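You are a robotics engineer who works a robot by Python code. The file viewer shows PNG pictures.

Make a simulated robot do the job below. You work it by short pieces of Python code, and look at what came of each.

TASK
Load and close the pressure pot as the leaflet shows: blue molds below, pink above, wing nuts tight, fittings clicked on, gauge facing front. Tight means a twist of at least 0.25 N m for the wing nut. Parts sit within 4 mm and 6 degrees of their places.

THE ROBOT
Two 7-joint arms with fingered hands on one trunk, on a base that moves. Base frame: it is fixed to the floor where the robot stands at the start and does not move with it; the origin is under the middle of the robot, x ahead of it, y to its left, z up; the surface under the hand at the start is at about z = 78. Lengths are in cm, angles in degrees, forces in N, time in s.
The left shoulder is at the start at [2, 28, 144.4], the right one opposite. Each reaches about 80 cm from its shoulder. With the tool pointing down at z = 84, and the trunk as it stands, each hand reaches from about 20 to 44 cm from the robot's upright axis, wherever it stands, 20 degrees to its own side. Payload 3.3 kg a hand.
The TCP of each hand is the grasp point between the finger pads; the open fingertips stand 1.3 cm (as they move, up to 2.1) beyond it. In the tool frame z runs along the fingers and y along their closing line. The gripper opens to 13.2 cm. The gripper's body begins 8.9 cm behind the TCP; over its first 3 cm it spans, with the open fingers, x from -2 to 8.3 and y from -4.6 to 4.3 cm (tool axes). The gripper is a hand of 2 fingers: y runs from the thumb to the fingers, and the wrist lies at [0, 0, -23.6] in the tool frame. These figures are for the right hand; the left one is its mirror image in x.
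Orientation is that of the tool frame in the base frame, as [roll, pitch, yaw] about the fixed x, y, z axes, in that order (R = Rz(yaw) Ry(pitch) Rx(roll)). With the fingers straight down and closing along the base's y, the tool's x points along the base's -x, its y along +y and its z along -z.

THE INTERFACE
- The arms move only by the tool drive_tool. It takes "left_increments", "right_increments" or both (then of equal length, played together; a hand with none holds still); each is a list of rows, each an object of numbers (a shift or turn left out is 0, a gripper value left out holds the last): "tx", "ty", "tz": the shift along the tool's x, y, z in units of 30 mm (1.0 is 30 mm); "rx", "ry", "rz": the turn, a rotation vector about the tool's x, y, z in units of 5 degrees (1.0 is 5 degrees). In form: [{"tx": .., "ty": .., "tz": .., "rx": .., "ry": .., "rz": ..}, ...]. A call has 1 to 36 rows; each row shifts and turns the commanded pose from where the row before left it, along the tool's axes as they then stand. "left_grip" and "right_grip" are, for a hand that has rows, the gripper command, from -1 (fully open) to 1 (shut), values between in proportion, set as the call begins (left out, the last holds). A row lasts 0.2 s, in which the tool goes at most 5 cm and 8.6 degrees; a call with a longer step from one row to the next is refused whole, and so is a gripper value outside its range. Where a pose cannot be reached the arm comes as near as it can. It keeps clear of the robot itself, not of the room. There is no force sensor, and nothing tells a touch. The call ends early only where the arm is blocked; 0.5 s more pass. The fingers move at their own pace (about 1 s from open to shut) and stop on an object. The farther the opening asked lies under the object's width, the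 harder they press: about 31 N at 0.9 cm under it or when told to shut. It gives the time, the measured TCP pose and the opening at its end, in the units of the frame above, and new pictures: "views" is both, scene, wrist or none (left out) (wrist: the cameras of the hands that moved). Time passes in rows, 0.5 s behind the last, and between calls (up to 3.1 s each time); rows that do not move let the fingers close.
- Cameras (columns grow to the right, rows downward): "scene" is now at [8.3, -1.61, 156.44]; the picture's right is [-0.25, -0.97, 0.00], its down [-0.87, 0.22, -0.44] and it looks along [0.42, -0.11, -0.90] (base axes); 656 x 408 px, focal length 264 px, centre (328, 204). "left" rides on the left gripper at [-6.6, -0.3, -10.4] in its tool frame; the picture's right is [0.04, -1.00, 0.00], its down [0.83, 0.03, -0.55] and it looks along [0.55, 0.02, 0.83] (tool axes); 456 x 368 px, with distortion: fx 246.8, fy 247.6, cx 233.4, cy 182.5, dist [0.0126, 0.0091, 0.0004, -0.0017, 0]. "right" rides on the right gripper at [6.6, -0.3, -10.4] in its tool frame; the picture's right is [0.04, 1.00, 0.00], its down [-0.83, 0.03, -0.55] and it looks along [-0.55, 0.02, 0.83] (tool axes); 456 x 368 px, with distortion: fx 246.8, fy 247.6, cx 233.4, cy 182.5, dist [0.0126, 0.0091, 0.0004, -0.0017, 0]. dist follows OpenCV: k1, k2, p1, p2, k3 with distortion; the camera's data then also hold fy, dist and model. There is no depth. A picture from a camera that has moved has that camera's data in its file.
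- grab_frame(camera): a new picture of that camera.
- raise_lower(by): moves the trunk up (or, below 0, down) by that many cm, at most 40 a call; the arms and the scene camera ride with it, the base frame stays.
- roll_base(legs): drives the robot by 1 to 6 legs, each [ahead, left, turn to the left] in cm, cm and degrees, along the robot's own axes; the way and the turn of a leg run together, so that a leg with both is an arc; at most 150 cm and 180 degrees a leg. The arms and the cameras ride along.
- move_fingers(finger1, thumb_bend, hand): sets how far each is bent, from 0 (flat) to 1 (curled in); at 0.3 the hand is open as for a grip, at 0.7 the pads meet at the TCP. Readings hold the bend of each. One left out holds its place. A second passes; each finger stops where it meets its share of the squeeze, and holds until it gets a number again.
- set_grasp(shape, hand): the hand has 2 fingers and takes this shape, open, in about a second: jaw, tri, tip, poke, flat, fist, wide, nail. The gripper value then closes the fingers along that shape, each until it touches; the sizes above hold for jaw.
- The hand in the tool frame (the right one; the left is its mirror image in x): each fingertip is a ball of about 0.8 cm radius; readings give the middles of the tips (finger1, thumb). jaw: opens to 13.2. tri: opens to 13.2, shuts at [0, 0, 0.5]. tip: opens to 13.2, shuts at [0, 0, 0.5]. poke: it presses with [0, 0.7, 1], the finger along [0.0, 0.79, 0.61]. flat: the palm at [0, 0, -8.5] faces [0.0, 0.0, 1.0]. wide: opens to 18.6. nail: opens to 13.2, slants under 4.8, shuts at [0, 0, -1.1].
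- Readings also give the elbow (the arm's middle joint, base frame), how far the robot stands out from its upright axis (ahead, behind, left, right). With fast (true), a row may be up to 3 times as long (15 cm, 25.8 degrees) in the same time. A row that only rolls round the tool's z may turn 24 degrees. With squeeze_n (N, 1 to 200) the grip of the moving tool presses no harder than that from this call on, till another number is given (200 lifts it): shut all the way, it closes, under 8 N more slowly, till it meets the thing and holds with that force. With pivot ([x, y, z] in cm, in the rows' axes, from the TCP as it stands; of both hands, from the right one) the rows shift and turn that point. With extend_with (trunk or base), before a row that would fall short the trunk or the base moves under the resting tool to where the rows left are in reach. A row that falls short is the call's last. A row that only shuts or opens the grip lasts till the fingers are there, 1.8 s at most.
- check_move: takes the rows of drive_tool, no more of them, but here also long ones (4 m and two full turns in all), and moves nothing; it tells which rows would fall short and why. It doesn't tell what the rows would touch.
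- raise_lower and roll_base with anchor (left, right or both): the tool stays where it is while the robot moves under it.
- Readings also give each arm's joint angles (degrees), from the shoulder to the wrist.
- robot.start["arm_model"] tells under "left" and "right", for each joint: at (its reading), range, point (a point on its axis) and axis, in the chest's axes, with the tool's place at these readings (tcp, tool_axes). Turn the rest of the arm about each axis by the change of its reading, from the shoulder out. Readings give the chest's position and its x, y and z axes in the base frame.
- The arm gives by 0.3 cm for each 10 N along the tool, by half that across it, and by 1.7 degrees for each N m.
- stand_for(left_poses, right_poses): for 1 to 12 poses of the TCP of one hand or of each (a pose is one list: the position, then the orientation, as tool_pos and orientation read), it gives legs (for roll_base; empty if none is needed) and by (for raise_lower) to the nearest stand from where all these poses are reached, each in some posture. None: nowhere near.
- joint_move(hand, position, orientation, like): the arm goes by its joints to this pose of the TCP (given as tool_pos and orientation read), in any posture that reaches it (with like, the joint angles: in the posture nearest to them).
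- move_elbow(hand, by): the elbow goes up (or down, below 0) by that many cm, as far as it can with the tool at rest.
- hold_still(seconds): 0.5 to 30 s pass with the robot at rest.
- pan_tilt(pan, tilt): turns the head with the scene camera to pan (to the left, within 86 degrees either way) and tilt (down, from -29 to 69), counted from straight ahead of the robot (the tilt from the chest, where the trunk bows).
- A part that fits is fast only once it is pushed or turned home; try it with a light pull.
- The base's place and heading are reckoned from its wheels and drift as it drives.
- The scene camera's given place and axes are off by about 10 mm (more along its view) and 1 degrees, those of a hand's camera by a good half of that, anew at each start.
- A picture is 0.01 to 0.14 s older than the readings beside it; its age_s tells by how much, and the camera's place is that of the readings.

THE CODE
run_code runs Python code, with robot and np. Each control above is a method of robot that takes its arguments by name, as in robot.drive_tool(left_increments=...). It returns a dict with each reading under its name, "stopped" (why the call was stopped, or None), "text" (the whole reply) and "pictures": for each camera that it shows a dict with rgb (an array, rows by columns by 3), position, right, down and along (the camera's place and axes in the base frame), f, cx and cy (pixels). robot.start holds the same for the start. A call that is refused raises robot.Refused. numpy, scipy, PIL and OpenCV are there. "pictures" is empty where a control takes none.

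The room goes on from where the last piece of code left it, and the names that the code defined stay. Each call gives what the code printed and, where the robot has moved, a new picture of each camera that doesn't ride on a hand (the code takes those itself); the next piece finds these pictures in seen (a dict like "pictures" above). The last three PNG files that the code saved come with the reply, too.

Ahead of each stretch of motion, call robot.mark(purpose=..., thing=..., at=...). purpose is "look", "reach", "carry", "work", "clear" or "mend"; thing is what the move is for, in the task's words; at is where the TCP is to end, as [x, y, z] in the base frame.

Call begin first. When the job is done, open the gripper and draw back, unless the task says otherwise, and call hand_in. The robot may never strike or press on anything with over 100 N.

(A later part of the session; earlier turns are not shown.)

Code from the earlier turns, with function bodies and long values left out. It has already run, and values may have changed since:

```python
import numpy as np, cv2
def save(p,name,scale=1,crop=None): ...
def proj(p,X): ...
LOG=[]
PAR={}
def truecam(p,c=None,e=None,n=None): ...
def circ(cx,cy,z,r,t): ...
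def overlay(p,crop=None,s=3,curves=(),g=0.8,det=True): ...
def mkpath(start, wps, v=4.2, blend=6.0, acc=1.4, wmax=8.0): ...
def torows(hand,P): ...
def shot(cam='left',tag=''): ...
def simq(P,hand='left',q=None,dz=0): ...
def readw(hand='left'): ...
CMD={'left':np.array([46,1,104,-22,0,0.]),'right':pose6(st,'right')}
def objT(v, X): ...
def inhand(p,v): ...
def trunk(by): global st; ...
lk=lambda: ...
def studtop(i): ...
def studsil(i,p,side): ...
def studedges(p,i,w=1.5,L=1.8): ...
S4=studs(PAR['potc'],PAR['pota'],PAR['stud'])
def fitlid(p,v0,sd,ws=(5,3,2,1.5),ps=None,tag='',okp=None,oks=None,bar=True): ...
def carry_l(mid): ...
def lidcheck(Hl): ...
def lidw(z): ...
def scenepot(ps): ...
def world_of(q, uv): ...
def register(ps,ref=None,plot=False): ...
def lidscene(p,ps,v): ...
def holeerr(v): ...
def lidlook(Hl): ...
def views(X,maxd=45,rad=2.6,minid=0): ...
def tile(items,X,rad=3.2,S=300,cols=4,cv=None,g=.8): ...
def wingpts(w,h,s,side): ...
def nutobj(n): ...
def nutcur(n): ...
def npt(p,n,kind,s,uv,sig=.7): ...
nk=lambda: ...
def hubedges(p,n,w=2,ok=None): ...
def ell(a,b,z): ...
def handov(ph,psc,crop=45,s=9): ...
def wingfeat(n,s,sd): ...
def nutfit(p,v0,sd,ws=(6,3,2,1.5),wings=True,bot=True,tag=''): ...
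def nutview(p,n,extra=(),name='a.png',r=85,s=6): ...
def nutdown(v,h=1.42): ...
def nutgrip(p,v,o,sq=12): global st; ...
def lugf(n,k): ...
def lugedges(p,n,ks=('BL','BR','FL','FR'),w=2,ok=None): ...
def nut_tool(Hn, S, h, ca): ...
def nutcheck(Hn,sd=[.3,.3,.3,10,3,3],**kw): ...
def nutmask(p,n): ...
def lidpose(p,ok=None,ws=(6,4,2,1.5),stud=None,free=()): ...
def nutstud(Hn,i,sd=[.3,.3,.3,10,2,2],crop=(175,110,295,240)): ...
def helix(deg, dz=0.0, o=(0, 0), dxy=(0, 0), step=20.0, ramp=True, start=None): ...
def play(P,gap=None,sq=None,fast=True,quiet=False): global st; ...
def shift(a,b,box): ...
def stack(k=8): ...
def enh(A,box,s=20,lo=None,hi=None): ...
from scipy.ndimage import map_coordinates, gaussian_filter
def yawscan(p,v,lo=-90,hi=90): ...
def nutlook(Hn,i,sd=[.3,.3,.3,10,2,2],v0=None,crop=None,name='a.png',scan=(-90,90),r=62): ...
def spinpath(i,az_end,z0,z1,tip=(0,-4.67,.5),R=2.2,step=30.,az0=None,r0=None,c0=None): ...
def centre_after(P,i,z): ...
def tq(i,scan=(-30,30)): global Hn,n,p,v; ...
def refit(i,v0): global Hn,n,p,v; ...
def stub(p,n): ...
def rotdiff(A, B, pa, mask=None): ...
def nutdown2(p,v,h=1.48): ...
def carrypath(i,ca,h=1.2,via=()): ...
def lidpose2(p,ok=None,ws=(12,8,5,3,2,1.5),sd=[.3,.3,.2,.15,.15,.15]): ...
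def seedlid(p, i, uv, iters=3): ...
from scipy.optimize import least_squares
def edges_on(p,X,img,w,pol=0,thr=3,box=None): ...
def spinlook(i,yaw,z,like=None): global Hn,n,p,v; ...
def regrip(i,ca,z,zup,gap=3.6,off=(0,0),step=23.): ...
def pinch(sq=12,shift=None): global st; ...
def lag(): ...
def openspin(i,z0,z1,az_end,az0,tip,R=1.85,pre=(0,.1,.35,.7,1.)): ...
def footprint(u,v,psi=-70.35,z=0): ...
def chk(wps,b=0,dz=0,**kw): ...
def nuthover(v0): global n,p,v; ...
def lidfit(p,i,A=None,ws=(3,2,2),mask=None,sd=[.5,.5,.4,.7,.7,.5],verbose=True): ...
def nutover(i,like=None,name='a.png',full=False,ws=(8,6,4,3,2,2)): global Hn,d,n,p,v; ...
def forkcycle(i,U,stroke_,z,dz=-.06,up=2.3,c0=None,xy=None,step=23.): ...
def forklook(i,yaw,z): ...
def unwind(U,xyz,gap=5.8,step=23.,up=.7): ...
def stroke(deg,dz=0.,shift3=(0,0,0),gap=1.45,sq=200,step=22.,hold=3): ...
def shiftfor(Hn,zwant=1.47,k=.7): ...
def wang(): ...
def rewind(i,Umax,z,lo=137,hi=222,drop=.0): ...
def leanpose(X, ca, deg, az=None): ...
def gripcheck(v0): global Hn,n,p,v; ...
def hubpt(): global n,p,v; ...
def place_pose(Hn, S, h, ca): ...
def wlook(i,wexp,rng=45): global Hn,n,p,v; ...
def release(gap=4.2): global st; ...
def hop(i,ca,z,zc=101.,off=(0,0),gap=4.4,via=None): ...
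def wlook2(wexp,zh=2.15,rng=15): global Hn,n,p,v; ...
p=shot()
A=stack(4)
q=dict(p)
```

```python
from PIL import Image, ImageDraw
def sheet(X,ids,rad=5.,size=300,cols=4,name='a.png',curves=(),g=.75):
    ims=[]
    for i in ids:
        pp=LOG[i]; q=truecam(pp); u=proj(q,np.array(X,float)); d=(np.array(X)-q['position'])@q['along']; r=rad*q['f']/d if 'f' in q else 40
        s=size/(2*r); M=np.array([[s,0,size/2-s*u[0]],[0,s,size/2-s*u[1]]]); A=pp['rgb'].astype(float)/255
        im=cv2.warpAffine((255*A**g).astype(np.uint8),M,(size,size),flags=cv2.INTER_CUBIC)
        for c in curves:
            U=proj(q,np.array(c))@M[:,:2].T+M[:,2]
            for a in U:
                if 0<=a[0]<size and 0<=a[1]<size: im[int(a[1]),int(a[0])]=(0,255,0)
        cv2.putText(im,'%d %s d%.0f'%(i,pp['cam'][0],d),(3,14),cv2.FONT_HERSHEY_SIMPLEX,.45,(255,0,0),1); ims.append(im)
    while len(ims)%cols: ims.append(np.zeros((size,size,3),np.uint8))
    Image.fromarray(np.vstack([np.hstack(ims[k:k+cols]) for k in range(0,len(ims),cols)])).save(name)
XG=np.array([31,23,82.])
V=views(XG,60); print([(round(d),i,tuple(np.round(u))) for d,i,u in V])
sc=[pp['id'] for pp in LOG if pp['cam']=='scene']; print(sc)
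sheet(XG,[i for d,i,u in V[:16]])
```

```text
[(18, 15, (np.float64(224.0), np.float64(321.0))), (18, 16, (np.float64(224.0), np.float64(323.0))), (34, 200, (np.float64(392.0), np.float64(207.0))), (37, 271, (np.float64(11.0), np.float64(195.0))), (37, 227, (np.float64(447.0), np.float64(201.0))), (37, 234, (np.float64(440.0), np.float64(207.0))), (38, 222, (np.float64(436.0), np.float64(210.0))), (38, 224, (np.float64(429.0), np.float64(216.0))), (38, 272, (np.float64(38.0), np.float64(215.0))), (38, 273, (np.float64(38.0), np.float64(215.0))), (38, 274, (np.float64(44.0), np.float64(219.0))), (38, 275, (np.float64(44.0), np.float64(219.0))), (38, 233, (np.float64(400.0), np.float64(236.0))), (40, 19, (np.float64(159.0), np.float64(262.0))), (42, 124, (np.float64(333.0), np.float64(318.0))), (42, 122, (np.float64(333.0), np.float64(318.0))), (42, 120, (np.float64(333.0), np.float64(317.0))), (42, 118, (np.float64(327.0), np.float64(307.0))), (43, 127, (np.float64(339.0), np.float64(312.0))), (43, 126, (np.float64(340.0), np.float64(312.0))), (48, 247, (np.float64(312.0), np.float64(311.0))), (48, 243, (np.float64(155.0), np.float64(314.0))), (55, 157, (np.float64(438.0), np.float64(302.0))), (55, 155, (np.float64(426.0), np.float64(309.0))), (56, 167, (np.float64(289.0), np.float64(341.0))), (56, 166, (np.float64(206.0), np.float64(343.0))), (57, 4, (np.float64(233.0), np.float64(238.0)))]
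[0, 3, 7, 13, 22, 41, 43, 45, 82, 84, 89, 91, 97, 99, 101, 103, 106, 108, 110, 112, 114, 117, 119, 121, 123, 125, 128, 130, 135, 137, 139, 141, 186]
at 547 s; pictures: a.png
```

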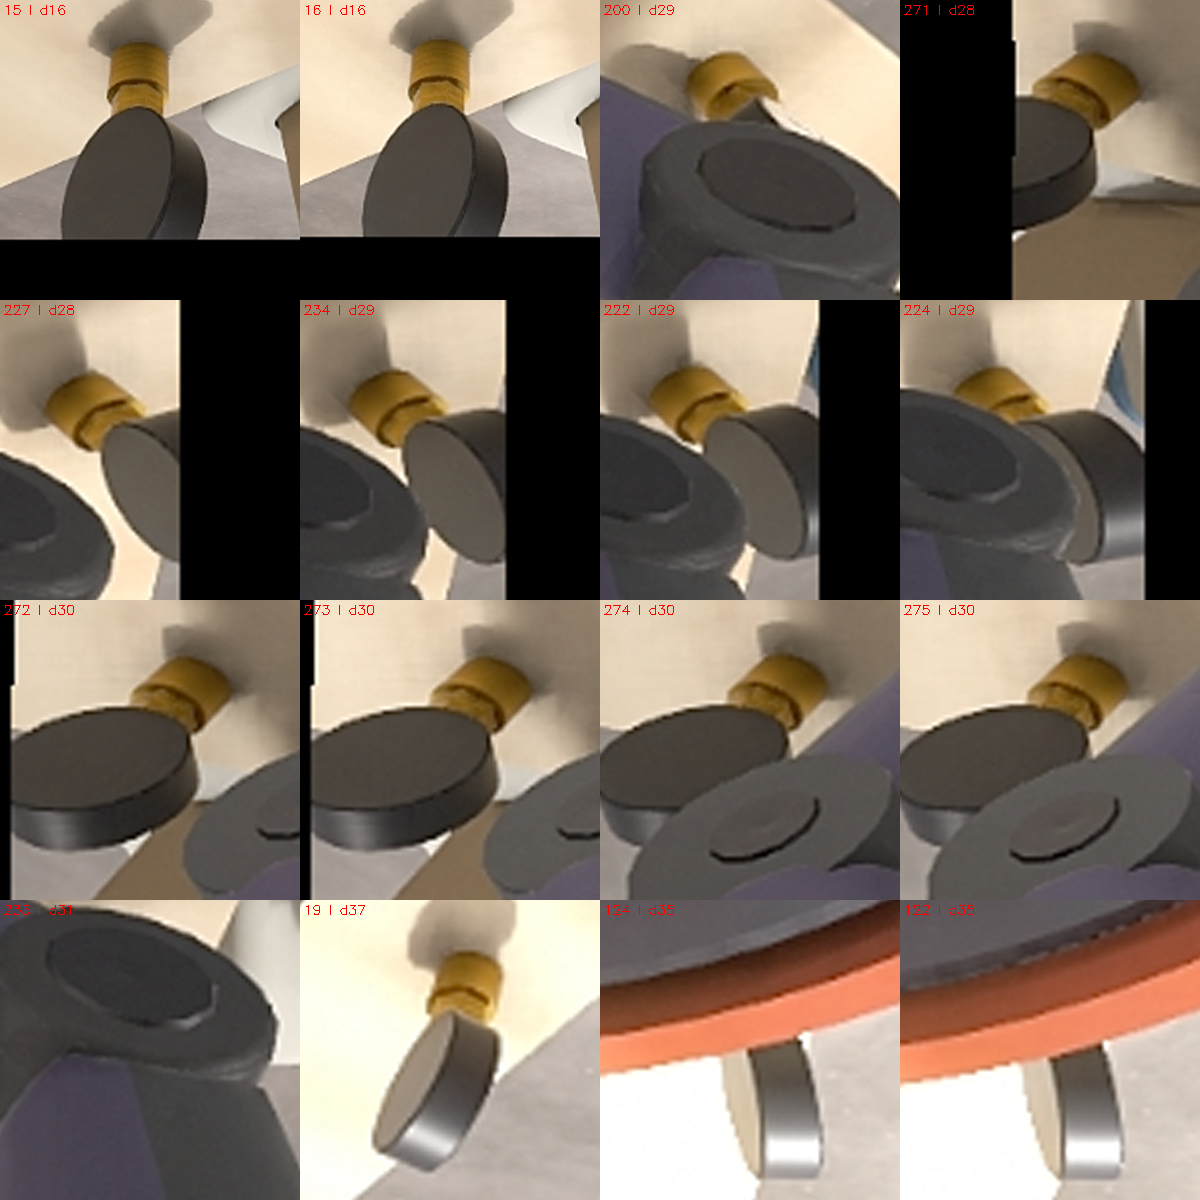

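```python
tt=np.linspace(0,2*np.pi,90)
def gcurves(v,d):
    # d: sleeve r, sleeve h, disc centre height, disc R, half thickness ; object x = normal of the dial's back
    C={'sb':circ(0,0,0,d[0],tt),'st':circ(0,0,d[1],d[0],tt)}
    for k,s in(('back',1),('front',-1)): C[k]=np.c_[np.full_like(tt,s*d[4]),d[3]*np.cos(tt),d[2]+d[3]*np.sin(tt)]
    return {k:objT(v,c) for k,c in C.items()}
vg=np.array([31,23,78.,-35,0,0]); dg=np.array([1.15,1.8,5.4,2.5,.8])
ids=[15,19,272,271,234,222,124,200,247,243,4,157]
sheet([31,23,82],ids,rad=6,curves=list(gcurves(vg,dg).values()))
print([(i,LOG[i]['epoch'],np.round(truecam(LOG[i])['position'],1)) for i in ids])
```

```text
[(15, 1, array([41.5, 10.6, 90.2])), (19, 1, array([ 37.3,  -8.6, 106.4])), (272, 3, array([ 52.5,   1.9, 104.7])), (271, 3, array([ 52.5,   2.7, 104.5])), (234, 3, array([ 44.1,  -4.2, 104.2])), (222, 3, array([ 44.1,  -4.3, 104.2])), (124, 2, array([ 35.2, -14.1, 101.3])), (200, 3, array([ 21.3,  -1.2, 104. ])), (247, 3, array([ 20.7, -18.3, 104. ])), (243, 3, array([ 24.7, -19.1, 104.2])), (4, 1, array([ 35.3, -18.5, 121.4])), (157, 2, array([ 39. , -26.3, 104.3]))]
at 547 s; pictures: a.png
```

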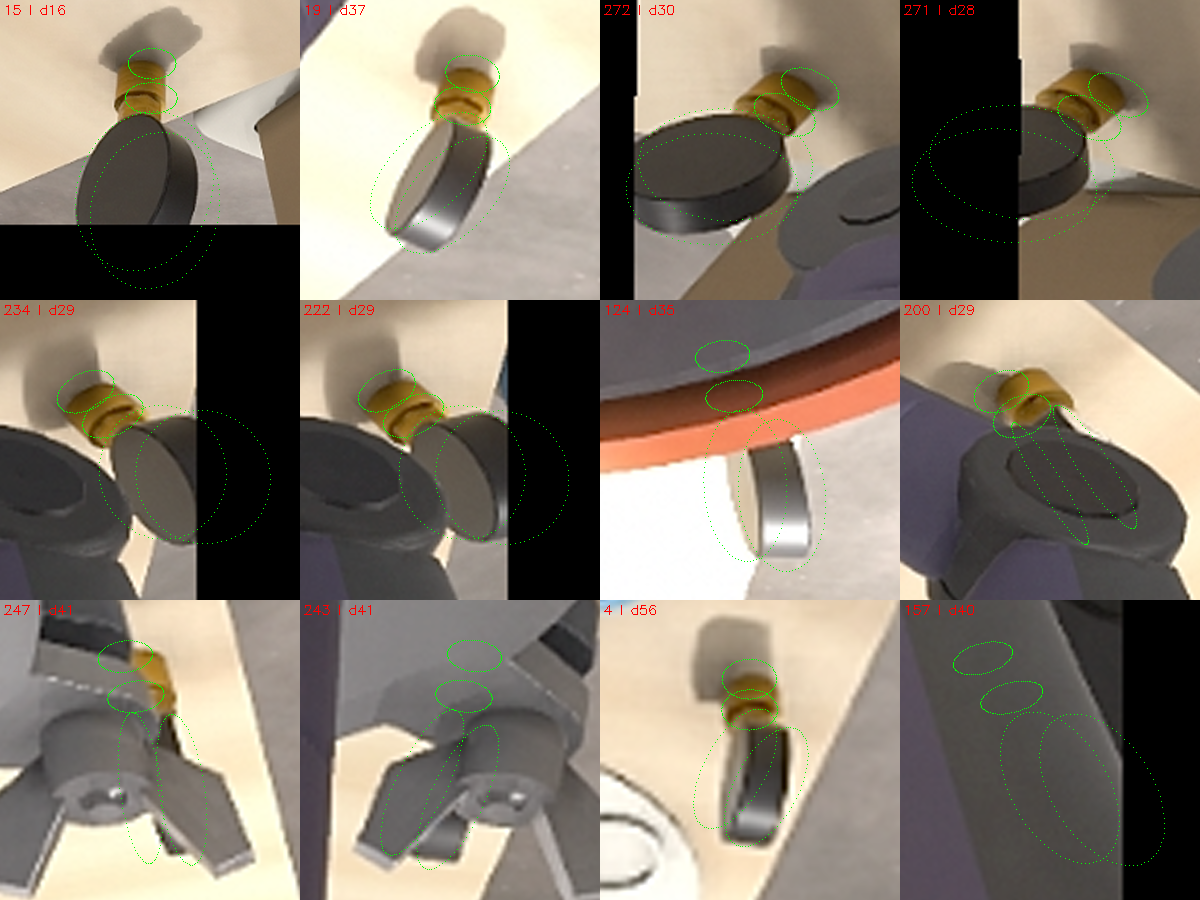

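```python
from scipy.spatial.transform import Rotation as Rot
def objR(v):
    o=objT(v,np.zeros(3)); return o,(objT(v,np.eye(3))-o).T
def frame(a):
    a=np.array(a,float); e=np.array([0,0,1.]) if abs(a[2])<.9 else np.array([1.,0,0]); b=np.cross(e,a); b/=np.linalg.norm(b); return b,np.cross(a,b)
def cylpts(parts,cam,spec):
    # spec rows: part, kind(0 lower rim,1 upper rim,2,3 flanks), t ; object frame; returns points and tangents
    X=np.zeros((len(spec),3)); T=X.copy()
    for i,(c,a,r,h) in enumerate(parts):
        c=np.array(c,float); a=np.array(a,float); b1,b2=frame(a); m=spec[:,0]==i
        for k in (0,1):
            s=m&(spec[:,1]==k); t=spec[s,2]; X[s]=c+(2*k-1)*h*a+r*(np.outer(np.cos(t),b1)+np.outer(np.sin(t),b2)); T[s]=np.outer(-np.sin(t),b1)+np.outer(np.cos(t),b2)
        d=cam-c; x,y=d@b1,d@b2; D=np.hypot(x,y); ph=np.arctan2(y,x); al=np.arccos(min(1,r/D))
        for k,sg in((2,1),(3,-1)):
            s=m&(spec[:,1]==k); X[s]=c+r*(np.cos(ph+sg*al)*b1+np.sin(ph+sg*al)*b2)+np.outer(spec[s,2]*h,a); T[s]=a
    return X,T
def hidden(parts,cam,X,eps=.03):
    out=np.zeros(len(X),bool); D=cam-X; D/=np.linalg.norm(D,axis=1)[:,None]; S=np.r_[np.arange(.06,1,.06),np.arange(1,9,.15)]; Y=X[:,None]+S[None,:,None]*D[:,None]
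    for c,a,r,h in parts:
        Z=Y-np.array(c); l=Z@np.array(a,float); rr=np.sqrt(np.maximum((Z**2).sum(-1)-l*l,0)); out|=((np.abs(l)<h-eps)&(rr<r-eps)).any(1)
    return out
def mkspec(parts,use=None):
    S=[]
    for i,(c,a,r,h) in enumerate(parts):
        if use is not None and i not in use: continue
        n=max(16,int(r*26))
        for k in(0,1): S+=[(i,k,t) for t in np.arange(n)*2*np.pi/n]
        for k in(2,3): S+=[(i,k,t) for t in np.linspace(-.8,.8,max(2,int(h*9)))]
    return np.array(S)
def visedges(parts,v,q,use=None):
    o,R=objR(v); cam=(q['position']-o)@R; spec=mkspec(parts,use); X,T=cylpts(parts,cam,spec); ok=~hidden(parts,cam,X); return spec[ok],X[ok]@R.T+o,T[ok]@R.T
def gimg(pp):
    if 'G' not in pp: pp['G']=gaussian_filter((pp.get('A',pp['rgb']).astype(float)/255)**.8*255,(.5,.5,0))
    return pp['G']
def findedge(pp,U,N,w,thr):
    G=gimg(pp); s=np.arange(-w,w+.01,.25); Tn=np.c_[-N[:,1],N[:,0]]; pr=0
    for a in(-1,0,1):
        Pq=U[:,None]+s[None,:,None]*N[:,None]+a*Tn[:,None]; pr=pr+np.stack([map_coordinates(G[...,c],[Pq[...,1],Pq[...,0]],order=1,mode='nearest') for c in range(3)],-1)/3
    pr=gaussian_filter(pr,(0,1.2,0),mode='nearest'); g=np.linalg.norm(np.gradient(pr,s,axis=1),axis=-1); gw=g*np.exp(-.5*(s/(w*.9))**2); j=gw.argmax(1); k=np.arange(len(U)); ok=(j>0)&(j<len(s)-1)&(g[k,j]>thr); j=np.clip(j,1,len(s)-2)
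    a,b,c=g[k,j-1],g[k,j],g[k,j+1]; dj=np.clip(.5*(a-c)/np.minimum(a-2*b+c,-1e-6),-1,1); return U+(s[j]+.25*dj)[:,None]*N,ok
def inmask(pp,U):
    H,W=pp['rgb'].shape[:2]; ok=(U[:,0]>3)&(U[:,0]<W-4)&(U[:,1]>3)&(U[:,1]<H-4); I=np.clip(U.astype(int),0,[W-1,H-1])
    if 'ex' in pp: ok&=~pp['ex'][I[:,1],I[:,0]]
    return ok
def cylfit(model,v0,sv,d0,sd,ids,ws=(6,4,2.5,2,1.5),use=None,poff=1.5,thr=5,off0=None):
    x0=np.r_[v0,d0,np.zeros(2*len(ids))]; sg=np.r_[sv,sd,np.full(2*len(ids),poff)]; x=x0.copy(); nd=6+len(d0); Qs=[truecam(LOG[i]) for i in ids]
    if off0 is not None: x[nd:]=np.ravel(off0)
    for w in ws:
        parts=model(x[6:nd]); E=[]
        for k,(i,q) in enumerate(zip(ids,Qs)):
            spec,X,T=visedges(parts,x[:6],q,use); U=proj(q,X)+x[nd+2*k:nd+2*k+2]; Tn=proj(q,X+.01*T)-proj(q,X); Tn/=np.linalg.norm(Tn,axis=1)[:,None]+1e-12; N=np.c_[Tn[:,1],-Tn[:,0]]
            m=inmask(LOG[i],U); Uo,ok=findedge(LOG[i],U[m],N[m],w,thr); E.append((spec[m][ok],Uo[ok],N[m][ok]))
        def res(z):
            y=x0+z*sg; parts=model(y[6:nd]); o,R=objR(y[:6]); out=[]
            for k,(q,(spec,Uo,N)) in enumerate(zip(Qs,E)):
                if not len(spec): continue
                X,_=cylpts(parts,(q['position']-o)@R,spec); r=((proj(q,X@R.T+o)+y[nd+2*k:nd+2*k+2]-Uo)*N).sum(1)/max(.5,w/3); out.append(np.sign(r)*np.sqrt(np.log1p(r*r)))
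            return np.concatenate(out+[z])
        r=least_squares(res,(x-x0)/sg,max_nfev=25); x=x0+r.x*sg
    C=np.linalg.inv(r.jac.T@r.jac); print('pose',x[:6],'+-',(np.sqrt(np.diag(C))*sg)[:6],'\n dims',x[6:nd],'\n offs',np.round(x[nd:],1),'n',[len(e[0]) for e in E],'med',np.median(np.abs(r.fun[:-len(x)])))
    return x[:6],x[6:nd],x[nd:].reshape(-1,2)
def cylsheet(model,v,d,ids,offs=None,rad=5.,zc=3.5,size=300,cols=4,name='a.png',g=.75,draw=True):
    ims=[]; X0=objT(v,np.array([0,0,zc]))
    for k,i in enumerate(ids):
        pp=LOG[i]; q=truecam(pp); u=proj(q,X0); dd=(X0-q['position'])@q['along']; r=rad*q['f']/dd; s=size/(2*r); M=np.array([[s,0,size/2-s*u[0]],[0,s,size/2-s*u[1]]])
        im=cv2.warpAffine((255*(pp.get('A',pp['rgb']).astype(float)/255)**g).astype(np.uint8),M,(size,size),flags=cv2.INTER_CUBIC)
        if draw:
            _,X,_=visedges(model(d),v,q); U=proj(q,X)+(0 if offs is None else offs[k]); m=inmask(pp,U)
            for a in U[m]@M[:,:2].T+M[:,2]:
                if 0<=a[0]<size-1 and 0<=a[1]<size-1: im[int(a[1]):int(a[1])+2,int(a[0]):int(a[0])+2]=(255,0,255) if model is not None and getattr(model,'mag',0) else (0,255,0)
        cv2.putText(im,'%d %s d%.0f'%(i,pp['cam'][0],dd),(3,14),cv2.FONT_HERSHEY_SIMPLEX,.45,(255,0,0),1); ims.append(im)
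    while len(ims)%cols: ims.append(np.zeros((size,size,3),np.uint8))
    Image.fromarray(np.vstack([np.hstack(ims[k:k+cols]) for k in range(0,len(ims),cols)])).save(name)
Z_=[0,0,1.]
def gauge(d): # sleeve r,h ; hex r, top ; disc centre height, R, half thickness, x offset
    return [([0,0,d[1]/2],Z_,d[0],d[1]/2),([0,0,(d[1]+d[3])/2],Z_,d[2],(d[3]-d[1])/2),([d[7],0,d[4]],[1.,0,0],d[5],d[6])]
ids=[15,19,272,271,234,4]
vg=np.array([31,23.9,78.,-12,0,0]); dg=np.array([1.12,1.7,.9,2.8,5.1,2.3,.7,0])
cylsheet(gauge,vg,dg,ids,cols=3,size=380)
```

```text
at 547 s; pictures: a.png
```

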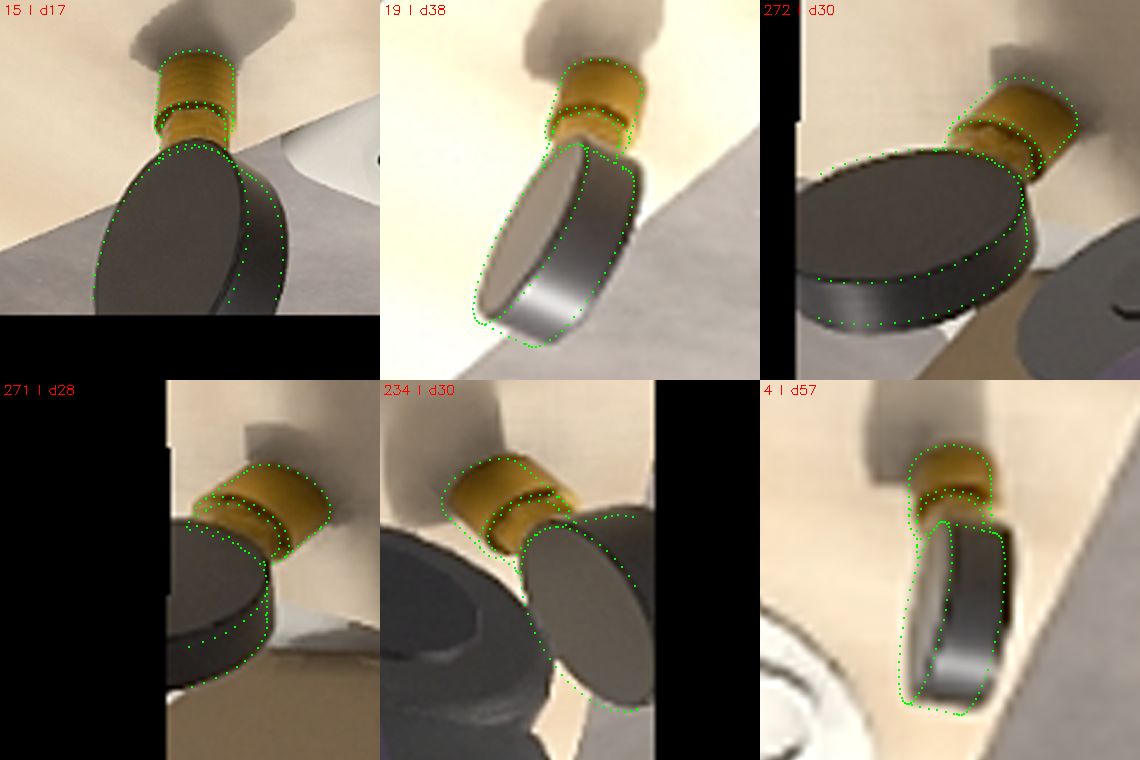

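```python
vg,dg,og=cylfit(gauge,vg,[.5,.5,.08,5,.01,.01],dg,[.1,.2,.1,.3,.3,.2,.15,.1],ids,ws=(3,2.5,2,1.5,1.5),poff=1.)
cylsheet(gauge,vg,dg,ids,og,cols=3,size=380)
```

```text
pose [30.82 23.98 77.98 -7.83 -0.   -0.  ] +- [0.05 0.05 0.05 0.18 0.01 0.01] 
 dims [1.18 1.62 1.16 2.81 4.92 2.35 0.89 0.01] 
 offs [-0.4 -0.1 -0.1 -0.6  0.2  1.  -0.1 -1.1  0.9 -0.5  0.2 -0.4] n [144, 187, 156, 117, 138, 182] med 0.3078357663262574
at 547 s; pictures: a.png
```

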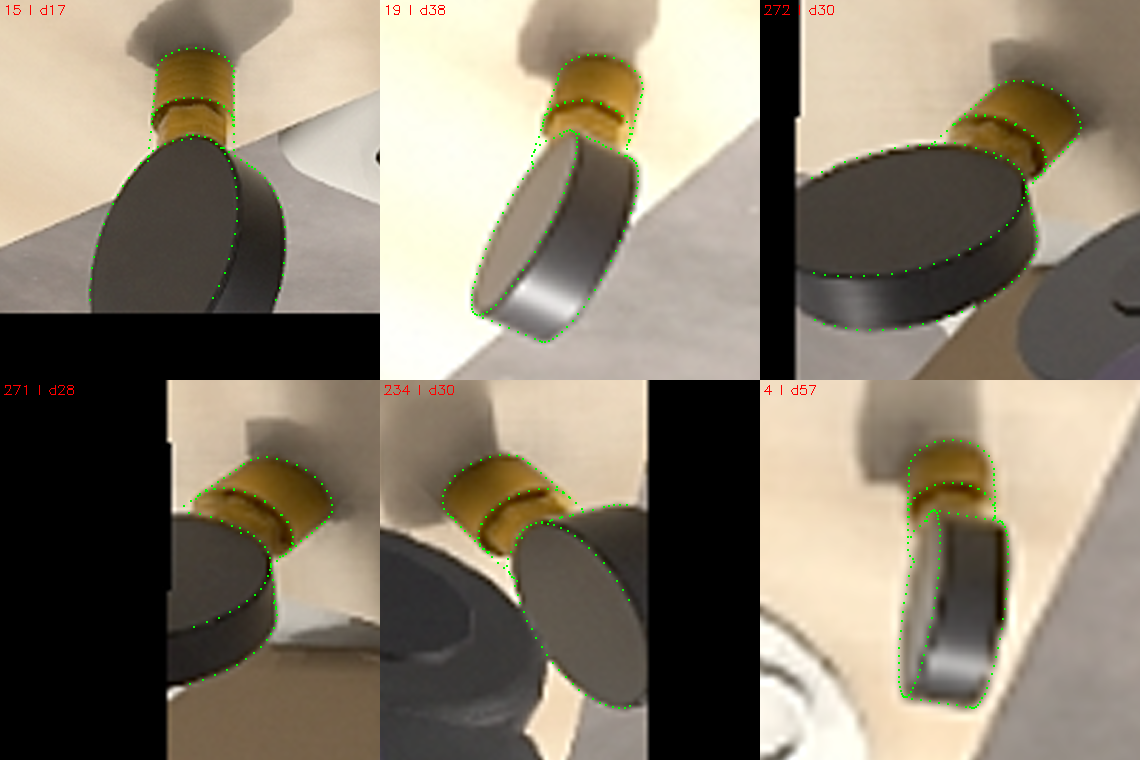

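```python
def simpath(wps,start=None,q=None,v=4.2,wmax=15,dz=0,show=True,every=3):
    P=mkpath(CMD['left'] if start is None else start,wps,v=v,blend=2,wmax=wmax); Q=simq(P,q=q,dz=dz)
    if show: print(np.round(np.c_[P[:,:4],Q[:,4:12],Q[:,13:16]][list(range(0,len(P)-1,every))+[-1]],0))
    return P,Q
W=lambda *a:np.array(list(a)+[0,0],float)
PW=objT(PAR['lidp'],np.array([PAR['Lplug'][0],PAR['Lplug'][1],0])); print(PW,PAR['Lplug'])
for cg in(-97.8,82.2):
    print(cg)
    P,Q=simpath([W(46,1.3,98.6,0),W(26.5,1.3,98.6,-37),W(26.5,1.3,95.1,-86),W(26.5,1.3,99,-86),W(30.8,24,92,cg),W(30.8,24,82.9,cg),W(30.8,24,92,cg),W(40,3,105,cg-3),W(43.2,-4.7,104,cg-3.7),W(43.2,-4.7,98.4,cg-3.7)])
```

```text
[43.16 -4.72 92.93] [5.8  4.8  1.85 1.9 ]
-97.8
[[  46.    1.   95.    6.   82.   54. -114.  117.  -64.  -18.  -33.    0.   62.   11.  135.]
 [  42.    1.   99.   -8.   87.   46. -112.  125.  -71.  -16.  -30.    0.   59.    7.  136.]
 [  29.    1.   99.  -32.   85.   19. -110.  123.  -74.  -16.  -28.    0.   48.   -1.  135.]
 [  26.    1.   96.  -73.   83.   12. -114.  116.  -70.  -17.  -69.    0.   45.   -2.  134.]
 [  28.    8.   97.  -89.   83.   11. -118.  132.  -72.  -24.  -68.    0.   44.   -2.  134.]
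 [  30.   19.   93.  -95.   75.  -11. -144.  141.  -66.  -48.  -45.    1.   34.   -1.  129.]
 [  31.   24.   84.  -98.   52.    8. -144.  123.  -58.  -62.  -81.    0.   43.    5.  119.]
 [  32.   21.   94.  -98.   69.   -4. -144.  141.  -71.  -52.  -50.    2.   37.   -0.  126.]
 [  36.   11.  100. -100.  102.   20. -144.  141.  -45.  -25.  -94.    2.   50.    0.  142.]
 [  41.    1.  105. -101.  120.   32. -144.  133.  -47.   -4. -113.    0.   55.    5.  149.]
 [  43.   -5.   99. -102.  109.   31. -144.  113.  -44.   -1. -127.    0.   55.    3.  144.]
 [  43.   -5.   98. -102.  107.   31. -144.  111.  -43.   -1. -127.    0.   54.    3.  144.]]
82.2
[[  46.    1.   95.    6.   82.   54. -114.  117.  -64.  -18.  -33.    0.   62.   11.  135.]
 [  41.    1.   99.   -9.   87.   46. -112.  125.  -71.  -16.  -30.    0.   59.    7.  136.]
 [  29.    1.   99.  -32.   85.   18. -110.  122.  -74.  -15.  -28.    0.   48.   -1.  135.]
 [  26.    1.   96.  -75.   83.   12. -114.  116.  -69.  -17.  -71.    0.   45.   -2.  134.]
 [  27.    5.   98.  -59.   85.   12. -114.  128.  -73.  -19.  -44.    0.   45.   -2.  135.]
 [  28.   11.   96.  -15.   78.    9. -119.  137.  -76.  -30.   13.    0.   44.   -1.  131.]
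 [  29.   17.   94.   29.   83.  -11. -144.  141.  -57.  -44.   73.    0.   34.   -2.  133.]
 [  31.   23.   92.   74.   63.   -9. -144.  141.  -81.  -53.  134.    1.   34.    1.  123.]
 [  31.   24.   87.   82.   53.    2. -144.  128.  -72.  -62.  118.    0.   40.    5.  119.]
 [  33.   18.   96.   81.   80.    4. -144.  141.  -56.  -45.  110.    3.   42.   -2.  131.]
 [  38.    8.  102.   80.  110.   25. -144.  141.  -45.  -18.   80.    1.   52.    2.  145.]
 [  42.   -3.  104.   79.  118.   33. -144.  123.  -47.    1.   60.    0.   55.    5.  149.]
 [  43.   -5.   98.   78.  107.   31. -144.  111.  -43.   -1.   53.    0.   54.    3.  144.]]
at 547 s; pictures: none, as the robot has not moved
```

```python
for dz in (8.5,):
  for cg in(-97.8,82.2):
    print(dz,cg); s=CMD['left']+[0,0,dz,0,0,0]
    P,Q=simpath([W(26.5,1.3,99,-37),W(26.5,1.3,95.1,-86),W(26.5,1.3,99,-86),W(30.8,17,94,cg if cg<0 else 20),W(30.8,24,89,cg),W(30.8,24,82.9,cg),W(30.8,24,88,cg),W(36,14,97,cg),W(40,3,103,cg-3),W(43.2,-4.7,103,cg-3.7),W(43.2,-4.7,98.4,cg-3.7)],start=s,dz=dz,every=2)
```

```text
8.5 -97.8
[[  46.    1.  104.    6.   82.   54. -114.  117.  -64.  -18.  -33.    0.   62.   11.  143.]
 [  43.    1.  103.   -2.   80.   47. -114.  118.  -65.  -20.  -33.    0.   60.    8.  142.]
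 [  35.    1.  101.  -18.   77.   31. -114.  115.  -66.  -24.  -35.    0.   54.    3.  140.]
 [  27.    1.   99.  -37.   73.   14. -115.  107.  -66.  -24.  -43.    0.   46.   -0.  138.]
 [  26.    1.   97.  -66.   73.   10. -121.  102.  -60.  -23.  -74.    0.   44.   -0.  137.]
 [  27.    2.   99.  -87.   78.   10. -124.  108.  -59.  -22.  -89.    0.   44.   -1.  139.]
 [  29.   10.   96.  -92.   71.   12. -130.  118.  -57.  -36.  -88.    0.   45.    0.  136.]
 [  31.   17.   94.  -98.   62.   13. -138.  122.  -54.  -51.  -92.    0.   45.    3.  131.]
 [  31.   24.   89.  -98.   48.   14. -144.  113.  -37.  -60. -107.    0.   46.    8.  126.]
 [  31.   24.   87.  -98.   44.   19. -141.  109.  -32.  -60. -118.    0.   47.    9.  125.]
 [  34.   19.   93.  -98.   57.   25. -136.  122.  -47.  -55. -108.    0.   51.    6.  131.]
 [  36.   13.   98.  -98.   72.   31. -134.  129.  -53.  -44. -108.    0.   54.    4.  137.]
 [  39.    6.  101. -100.   85.   37. -130.  126.  -55.  -28. -116.    0.   56.    4.  143.]
 [  42.   -2.  103. -101.   91.   38. -128.  113.  -54.  -13. -129.    0.   57.    5.  145.]
 [  43.   -5.   99. -102.   86.   35. -129.   99.  -49.   -9. -138.    0.   56.    4.  143.]
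 [  43.   -5.   98. -102.   84.   34. -129.   97.  -48.  -10. -139.    0.   55.    4.  143.]]
8.5 82.2
[[  46.    1.  104.    6.   82.   54. -114.  117.  -64.  -18.  -33.    0.   62.   11.  143.]
 [  43.    1.  103.   -2.   80.   47. -114.  118.  -65.  -20.  -33.    0.   60.    8.  142.]
 [  35.    1.  101.  -18.   77.   31. -114.  115.  -66.  -24.  -35.    0.   53.    3.  140.]
 [  27.    1.   99.  -37.   73.   14. -115.  107.  -66.  -24.  -43.    0.   46.   -0.  138.]
 [  26.    1.   97.  -66.   73.   10. -121.  102.  -59.  -23.  -74.    0.   44.   -0.  137.]
 [  27.    2.   99.  -83.   78.   10. -123.  108.  -59.  -22.  -85.    0.   44.   -1.  139.]
 [  28.    6.   97.  -53.   72.   13. -123.  114.  -63.  -31.  -53.    0.   45.    0.  136.]
 [  29.   11.   96.  -24.   65.   16. -123.  118.  -65.  -40.  -22.    0.   47.    2.  133.]
 [  30.   15.   95.    6.   57.   20. -123.  121.  -66.  -49.    8.    0.   48.    5.  130.]
 [  31.   19.   93.   35.   48.   24. -122.  120.  -64.  -57.   30.    0.   49.    8.  127.]
 [  31.   22.   90.   65.   38.   29. -120.  116.  -51.  -64.   43.    0.   51.   13.  125.]
 [  31.   24.   85.   82.   35.   27. -130.  103.  -23.  -59.   40.    0.   50.   14.  124.]
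 [  32.   22.   90.   82.   39.   33. -120.  116.  -46.  -63.   53.    0.   53.   13.  126.]
 [  35.   16.   95.   82.   52.   36. -116.  126.  -65.  -53.   68.    0.   55.   10.  131.]
 [  38.    9.  100.   81.   64.   41. -111.  127.  -70.  -38.   65.    0.   57.    8.  136.]
 [  40.    2.  103.   79.   74.   44. -106.  120.  -72.  -24.   55.    0.   59.    8.  140.]
 [  43.   -5.  102.   79.   75.   42. -105.  101.  -68.  -15.   38.    0.   58.    7.  140.]
 [  43.   -5.   98.   78.   71.   40. -107.   95.  -62.  -17.   33.    0.   57.    6.  138.]]
at 547 s; pictures: none, as the robot has not moved
```

```python
print([j['range'] for j in robot.start['arm_model']['left']['joints']] if 'joints' in robot.start['arm_model']['left'] else robot.start['arm_model']['left'])
robot.mark(purpose='reach',thing='wing nut',at=[26.5,1.33,95.15])
trunk(8.2)
c=CMD['left'].copy(); ca=136.
e=np.r_[S4[2][:2],96.7,ca,0,0]; d=(e-c)[:2]
wps=[np.r_[c[:2]+.85*d,100.2,c[3]+.9*(ca-c[3]),0,0],(e,1.8)]
P=mkpath(c,wps,v=4.2,blend=1.5,wmax=20); Q=simq(P); print(np.round(np.c_[P[:,:4],Q[:,4:12]],1))
r=robot.check_move(left_increments=torows('left',P))['text']; print(r); assert 'every row' in r
play(P,gap=3.6,sq=200)
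spinlook(2,162.5,93.05); print(readw(),lag())
```

```text
{'at': [105.7, 28.05, -117.21, 114.49, -66.54, 4.51, -95.87], 'range': [[-66.0, 170.0], [-23.0, 147.0], [-147.0, 147.0], [2.0, 144.0], [-84.0, 84.0], [-115.0, 115.0], [-172.0, 172.0]], 'point': [[1.41, 21.31, 0.11], [1.41, 27.92, 0.12], [8.82, 32.02, 2.24], [27.61, 39.39, 6.26], [32.96, 21.68, -1.35], [33.56, 21.74, -8.4], [33.6, 21.75, -13.9]], 'axis': [[0.0, -1.0, -0.0007], [-0.2745, -0.0007, 0.9616], [-0.8486, -0.4701, -0.2426], [0.0373, 0.4042, -0.9139], [-0.991, -0.1026, -0.0859], [-0.103, 0.9947, 0.0001], [-0.0072, -0.0009, 1.0]], 'slides': [False, False, False, False, False, False, False], 'tcp': [33.73, 21.76, -32.04], 'tool_axes': [[-1.0, -0.0007, -0.0072], [-0.0007, 1.0, 0.0009], [0.0072, 0.0009, -1.0]]}
t=548.9 left [ 46.6    1.34 103.23   5.9    0.09   0.11] gap 5.05 tips [[-0.02, 3.39, 0.5], [0.01, -3.42, 0.51]] q [60.8, 56.7, -84.4, 116.6, -79.5, -22.6, -35.4] elbow [62.2, 13.41, 137.95] chest z 146.71 
   trunk moved 8.29000000000002 chest [9.35, 23.7, 146.71] [[0.1441, -0.9896, -0.0034], [0.9896, 0.1441, -0.0015], [0.002, -0.0032, 1.0]] read-cmd [ 0.07 -0.11 -0.09 -0.07  0.09  0.11] right [5.74, -16.74, 114.65]
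[[ 46.5   1.4 103.3   6.   60.9  56.1 -84.4 115.  -79.3 -22.3 -36.2   0. ]
 [ 45.7   1.4 103.2  11.6  60.5  54.7 -84.4 115.4 -79.9 -23.  -28.9   0. ]
 [ 43.9   1.4 102.8  23.8  60.3  51.5 -84.9 115.9 -81.  -24.4 -12.9   0. ]
 [ 41.2   1.4 102.4  42.1  61.7  46.6 -88.4 116.3 -81.  -25.7  11.2   0. ]
 [ 38.4   1.4 101.8  62.   62.9  40.9 -91.7 115.9 -81.  -26.8  36.9   0. ]
 [ 35.5   1.4 101.3  81.8  63.6  34.9 -94.3 114.8 -81.  -27.7  62.    0. ]
 [ 32.6   1.3 100.8 101.6  64.   28.8 -96.5 112.8 -81.  -28.3  86.3   0. ]
 [ 30.1   1.3 100.3 118.9  63.8  23.5 -97.8 110.3 -81.  -28.8 106.8   0. ]
 [ 28.4   1.3  98.9 127.9  61.4  20.1 -97.8 106.1 -80.3 -30.6 114.8   0. ]
 [ 27.2   1.3  97.5 132.9  59.4  17.8 -98.  102.2 -78.8 -32.1 118.    0. ]
 [ 26.5   1.3  96.7 136.   58.2  16.4 -98.1  99.8 -77.8 -32.9 119.8   0. ]]
every row is in reach
left fingertips at the last pose, as now bent (base frame): [[24.3, -1.1, 96.2], [28.9, 3.7, 96.2]]
rows 10 t 2.5 stopped None gap 3.5 q7 126.4 read-cmd [-0.17 -0.16 -0.06 -0.07 -0.07 -0.07]
nut [ 26.54   1.22  93.18 162.8    0.28   1.44] stub: foot over level lid 0.15 in hand [-0.04 -0.22  3.62] wing 153.0 tips [[0.01, 2.64, 0.51], [-0.01, -2.58, 0.53]]
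[ 26.34   1.17  96.64 135.93  -0.07  -0.07] -0.07055582009795103
at 551 s; pictures: scene, a.png
```

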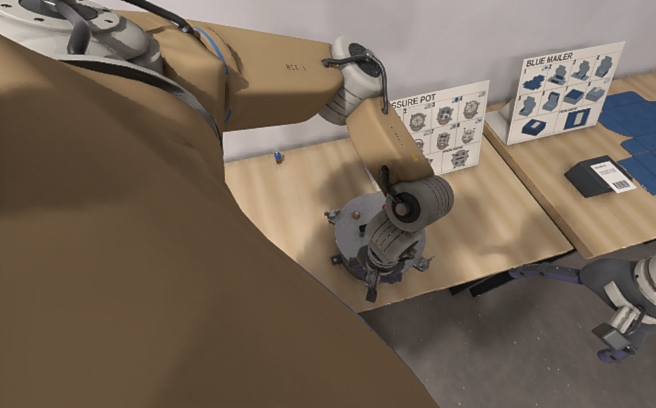

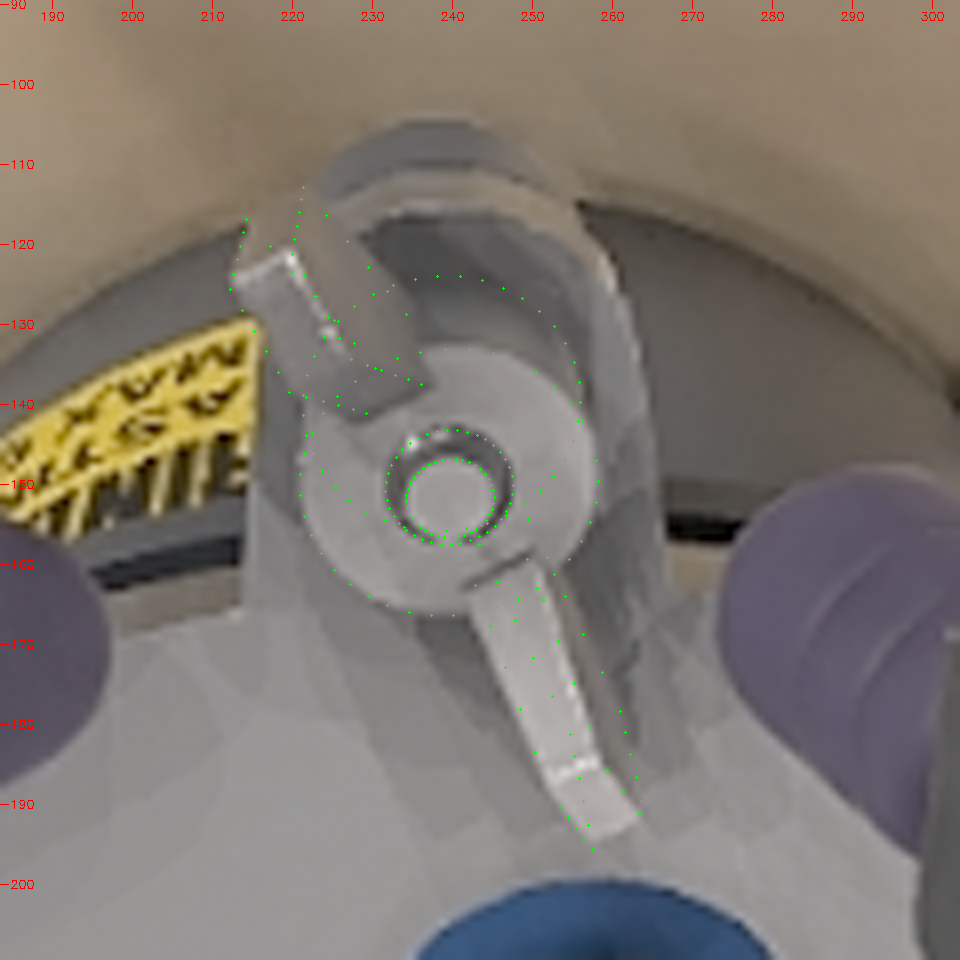

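```python
robot.mark(purpose='work',thing='wing nut',at=[26.6,1.4,95.2])
c0=CMD['left'].copy(); e=np.array([26.66,1.40,95.2,c0[3],0,0])
fs=[0,.3,.75,1,1,1,1]; da=[0,-2,-8,-18,-29,-38,-42.5]
P=np.array([c0+(e-c0)*f+[0,0,0,a,0,0] for f,a in zip(fs,da)])
play(P,gap=2.0,sq=200); wlook2(113,rng=12)
```

```text
rows 6 t 1.7 stopped None gap 2.09 q7 84.0 read-cmd [-0.27 -0.08 -0.01  0.63 -0.11  0.19]
(np.float64(162.72301520085884), np.float64(3.766161479874094), (np.float64(2.496110828233523), np.float64(149.22301520085884)))
yaw 162.2 w 112.0 in hand [0.   0.11 2.16] lag 0.63 q7 84.0 gap 2.09 tips [[-0.05, 1.99, 0.67], [-0.05, -2.07, 0.47]] read-cmd [-0.27 -0.08 -0.01  0.63 -0.11  0.19]
at 553 s; pictures: scene, a.png
```

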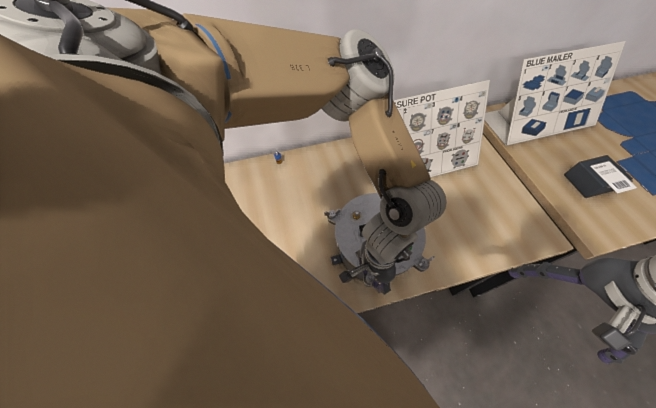

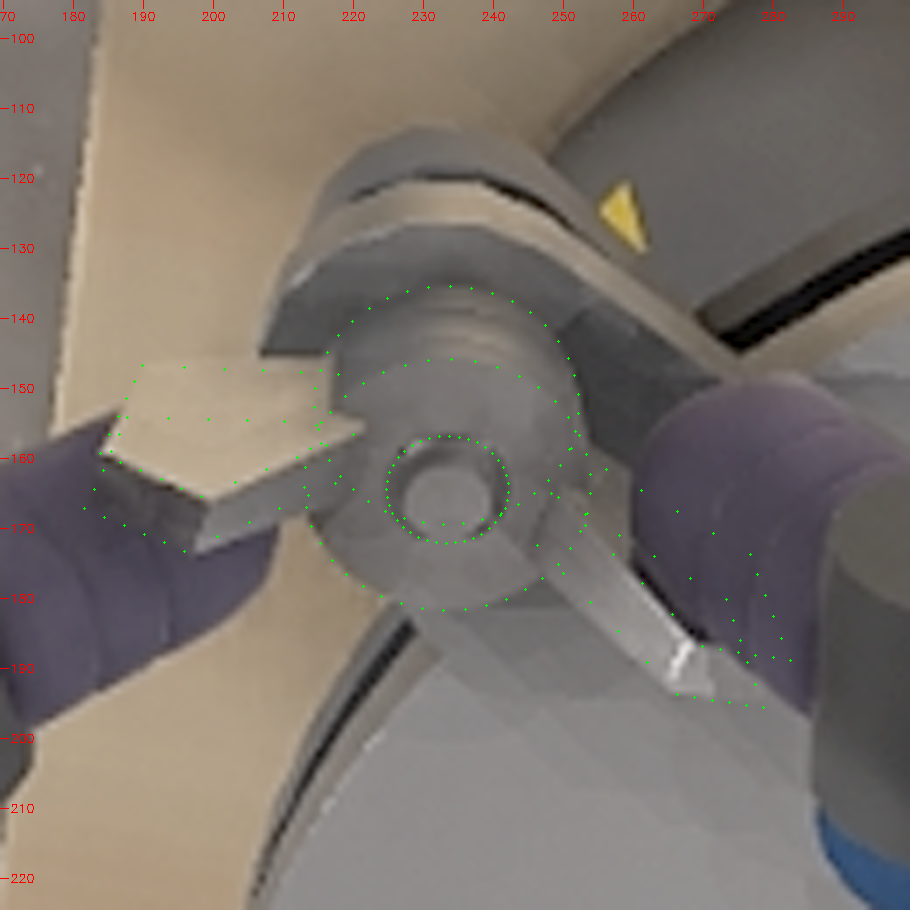

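```python
robot.mark(purpose='clear',thing='wing nut',at=[26.6,1.4,98.5])
release(4.9)
c=CMD['left'].copy(); cg=vg[3]+90
wps=[np.r_[c[:2],98.2,c[3],0,0],W(27.6,6,98.6,c[3]-3),W(30.3,20,91,cg+1),(W(vg[0],vg[1],85.6,cg),2.2)]
P=mkpath(c,wps,v=4.2,blend=2.5,wmax=15); Q=simq(P); print(np.round(np.c_[P[:,:4],Q[:,4:12],Q[:,13:16]],1))
r=robot.check_move(left_increments=torows('left',P))['text']; print(r); assert 'every row' in r
robot.mark(purpose='reach',thing='gauge',at=[float(vg[0]),float(vg[1]),82.9])
play(P)
def snap(k=4):
    p=shot(); p['A']=stack(k); return p
p=snap(); save(overlay(p,None,2,g=.8,det=False,curves=[visedges(gauge(dg),vg,truecam(p))[1]]),'a.png')
```

```text
spring-back: reading 0.70, joint 7 0.70, picture 0.85 deg -> about 0.50 N m [ 0.17 -0.19 -0.85 -0.02 -0.02  0.08]
[[  26.7    1.4   95.2   93.5   70.2   11.5 -119.9  100.3  -59.5  -24.9   82.4    0.    44.3    0.1  135.6]
 [  26.7    1.4   96.2   93.5   71.5   11.8 -119.2  102.5  -61.   -24.5   84.3    0.    44.5   -0.1  136.2]
 [  26.9    2.5   98.1   92.8   73.6   12.6 -118.6  108.5  -63.8  -25.1   88.6    0.    44.9   -0.4  137.2]
 [  27.5    5.7   98.3   90.7   72.6   13.5 -120.5  115.6  -65.1  -29.8   92.6    0.    45.3   -0.   136.7]
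 [  28.2    9.2   96.9   88.8   68.7   13.8 -123.8  118.7  -64.3  -36.4   93.3    0.    45.5    0.8  134.8]
 [  28.9   12.5   95.    87.1   63.9   14.2 -127.4  119.5  -62.3  -43.    91.9    0.    45.6    2.1  132.5]
 [  29.5   15.9   93.2   85.3   58.9   14.7 -131.2  119.1  -58.9  -49.4   88.7    0.    45.8    3.6  130.3]
 [  30.1   19.1   91.4   83.7   54.2   15.4 -135.5  117.5  -52.6  -54.9   83.     0.    46.     5.2  128.3]
 [  30.4   21.    89.5   82.9   51.2   15.3 -139.9  114.4  -43.8  -57.1   76.2    0.    46.     6.3  127.1]
 [  30.6   22.3   87.9   82.6   49.3   14.5 -143.6  111.   -36.2  -57.4   71.3    0.    45.6    7.   126.3]
 [  30.7   23.4   86.4   82.3   45.8   16.1 -144.   107.5  -30.   -57.9   63.8    0.    46.2    8.5  125.3]
 [  30.8   24.    85.6   82.2   44.    16.9 -144.   105.7  -26.9  -58.    60.     0.    46.5    9.3  124.7]]
every row is in reach
left fingertips at the last pose, as now bent (base frame): [[27.6, 24.4, 85.0], [34.2, 23.4, 85.1]]
rows 11 t 2.8 stopped None gap 5.03 q7 41.4 read-cmd [ 0.04  0.04 -0.16  0.26 -0.03 -0.2 ]
at 558 s; pictures: scene, a.png
```

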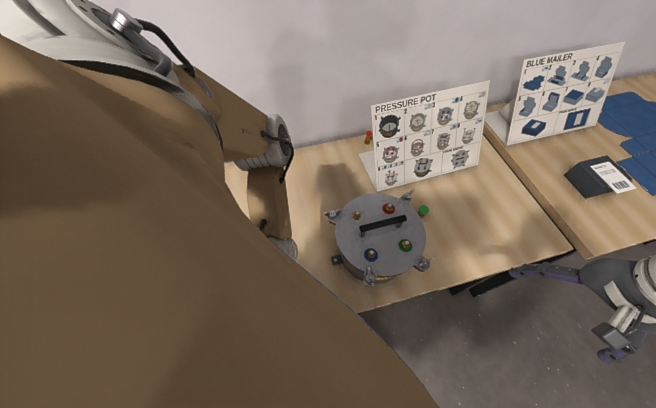

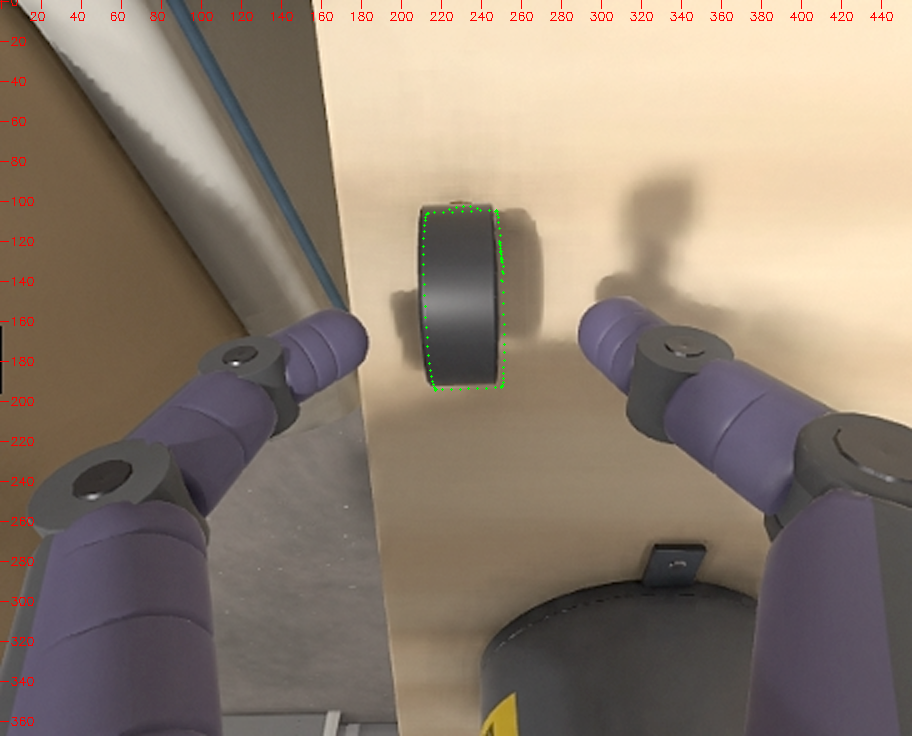

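```python
dg[2]=.98; dg[0]=1.19
v1,d1,o1=cylfit(gauge,vg,[.3,.3,.08,2,.01,.01],dg,np.r_[[.001]*5,.03,.02,.001],[p['id']],ws=(5,3,2,1.5),poff=.01,use=[0,2])
print(readw(), inhand(p,v1)[0])
cg=v1[3]+90
for ln in(16,):
    g0=leanpose(objT(v1,np.array([0,0,4.75+.45])),cg,ln); g1=leanpose(PW+[0,0,.6+5.2],78.5,ln); print(g0,g1)
    P,Q=simpath([g0,g0+[0,0,5,0,0,0],g1+[-5,18,-1,0,0,0],g1+[-2,7,4,0,0,0],g1+[0,0,3,0,0,0],g1],every=2)
    print(robot.check_move(left_increments=torows('left',P))['text'])
```

```text
pose [30.71 24.15 77.96 -8.28  0.    0.  ] +- [0.01 0.02 0.05 0.16 0.01 0.01] 
 dims [1.19 1.62 0.98 2.81 4.92 2.36 0.88 0.01] 
 offs [-0. -0.] n [93] med 0.3753450478712726
[30.87 24.02 85.44 82.43 -0.03 -0.2 ] [-0.05  0.3   7.56]
[ 30.71  24.15  83.16  81.72 -15.83   2.3 ] [ 43.16  -4.72  98.73  78.5  -15.68   3.19]
[[  31.   24.   86.   82.   35.   28. -129.  106.  -26.  -61.   41.    0.   51.   14.  124.]
 [  31.   24.   84.   82.   26.   27. -144.   99.   37.  -64.   -3.    0.   50.   19.  122.]
 [  32.   22.   90.   81.   22.   33. -144.  113.   74.  -64.  -43.    0.   53.   21.  122.]
 [  36.   17.   95.   79.   38.   46. -144.  128.   57.  -64.  -38.    0.   58.   18.  128.]
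 [  39.   11.   99.   78.   68.   53. -144.  135.   -4.  -61.   14.    0.   62.   13.  138.]
 [  41.    3.  102.   78.   88.   48. -143.  132.  -30.  -46.   41.    0.   60.    9.  144.]
 [  43.   -4.  102.   78.   92.   45. -140.  119.  -31.  -31.   39.    0.   60.    8.  145.]
 [  43.   -5.   99.   78.   87.   43. -140.  112.  -26.  -29.   35.    0.   59.    7.  143.]]
every row is in reach
left fingertips at the last pose, as now bent (base frame): [[39.9, -4.3, 98.3], [46.5, -5.6, 98.3]]
at 558 s; pictures: scene
```

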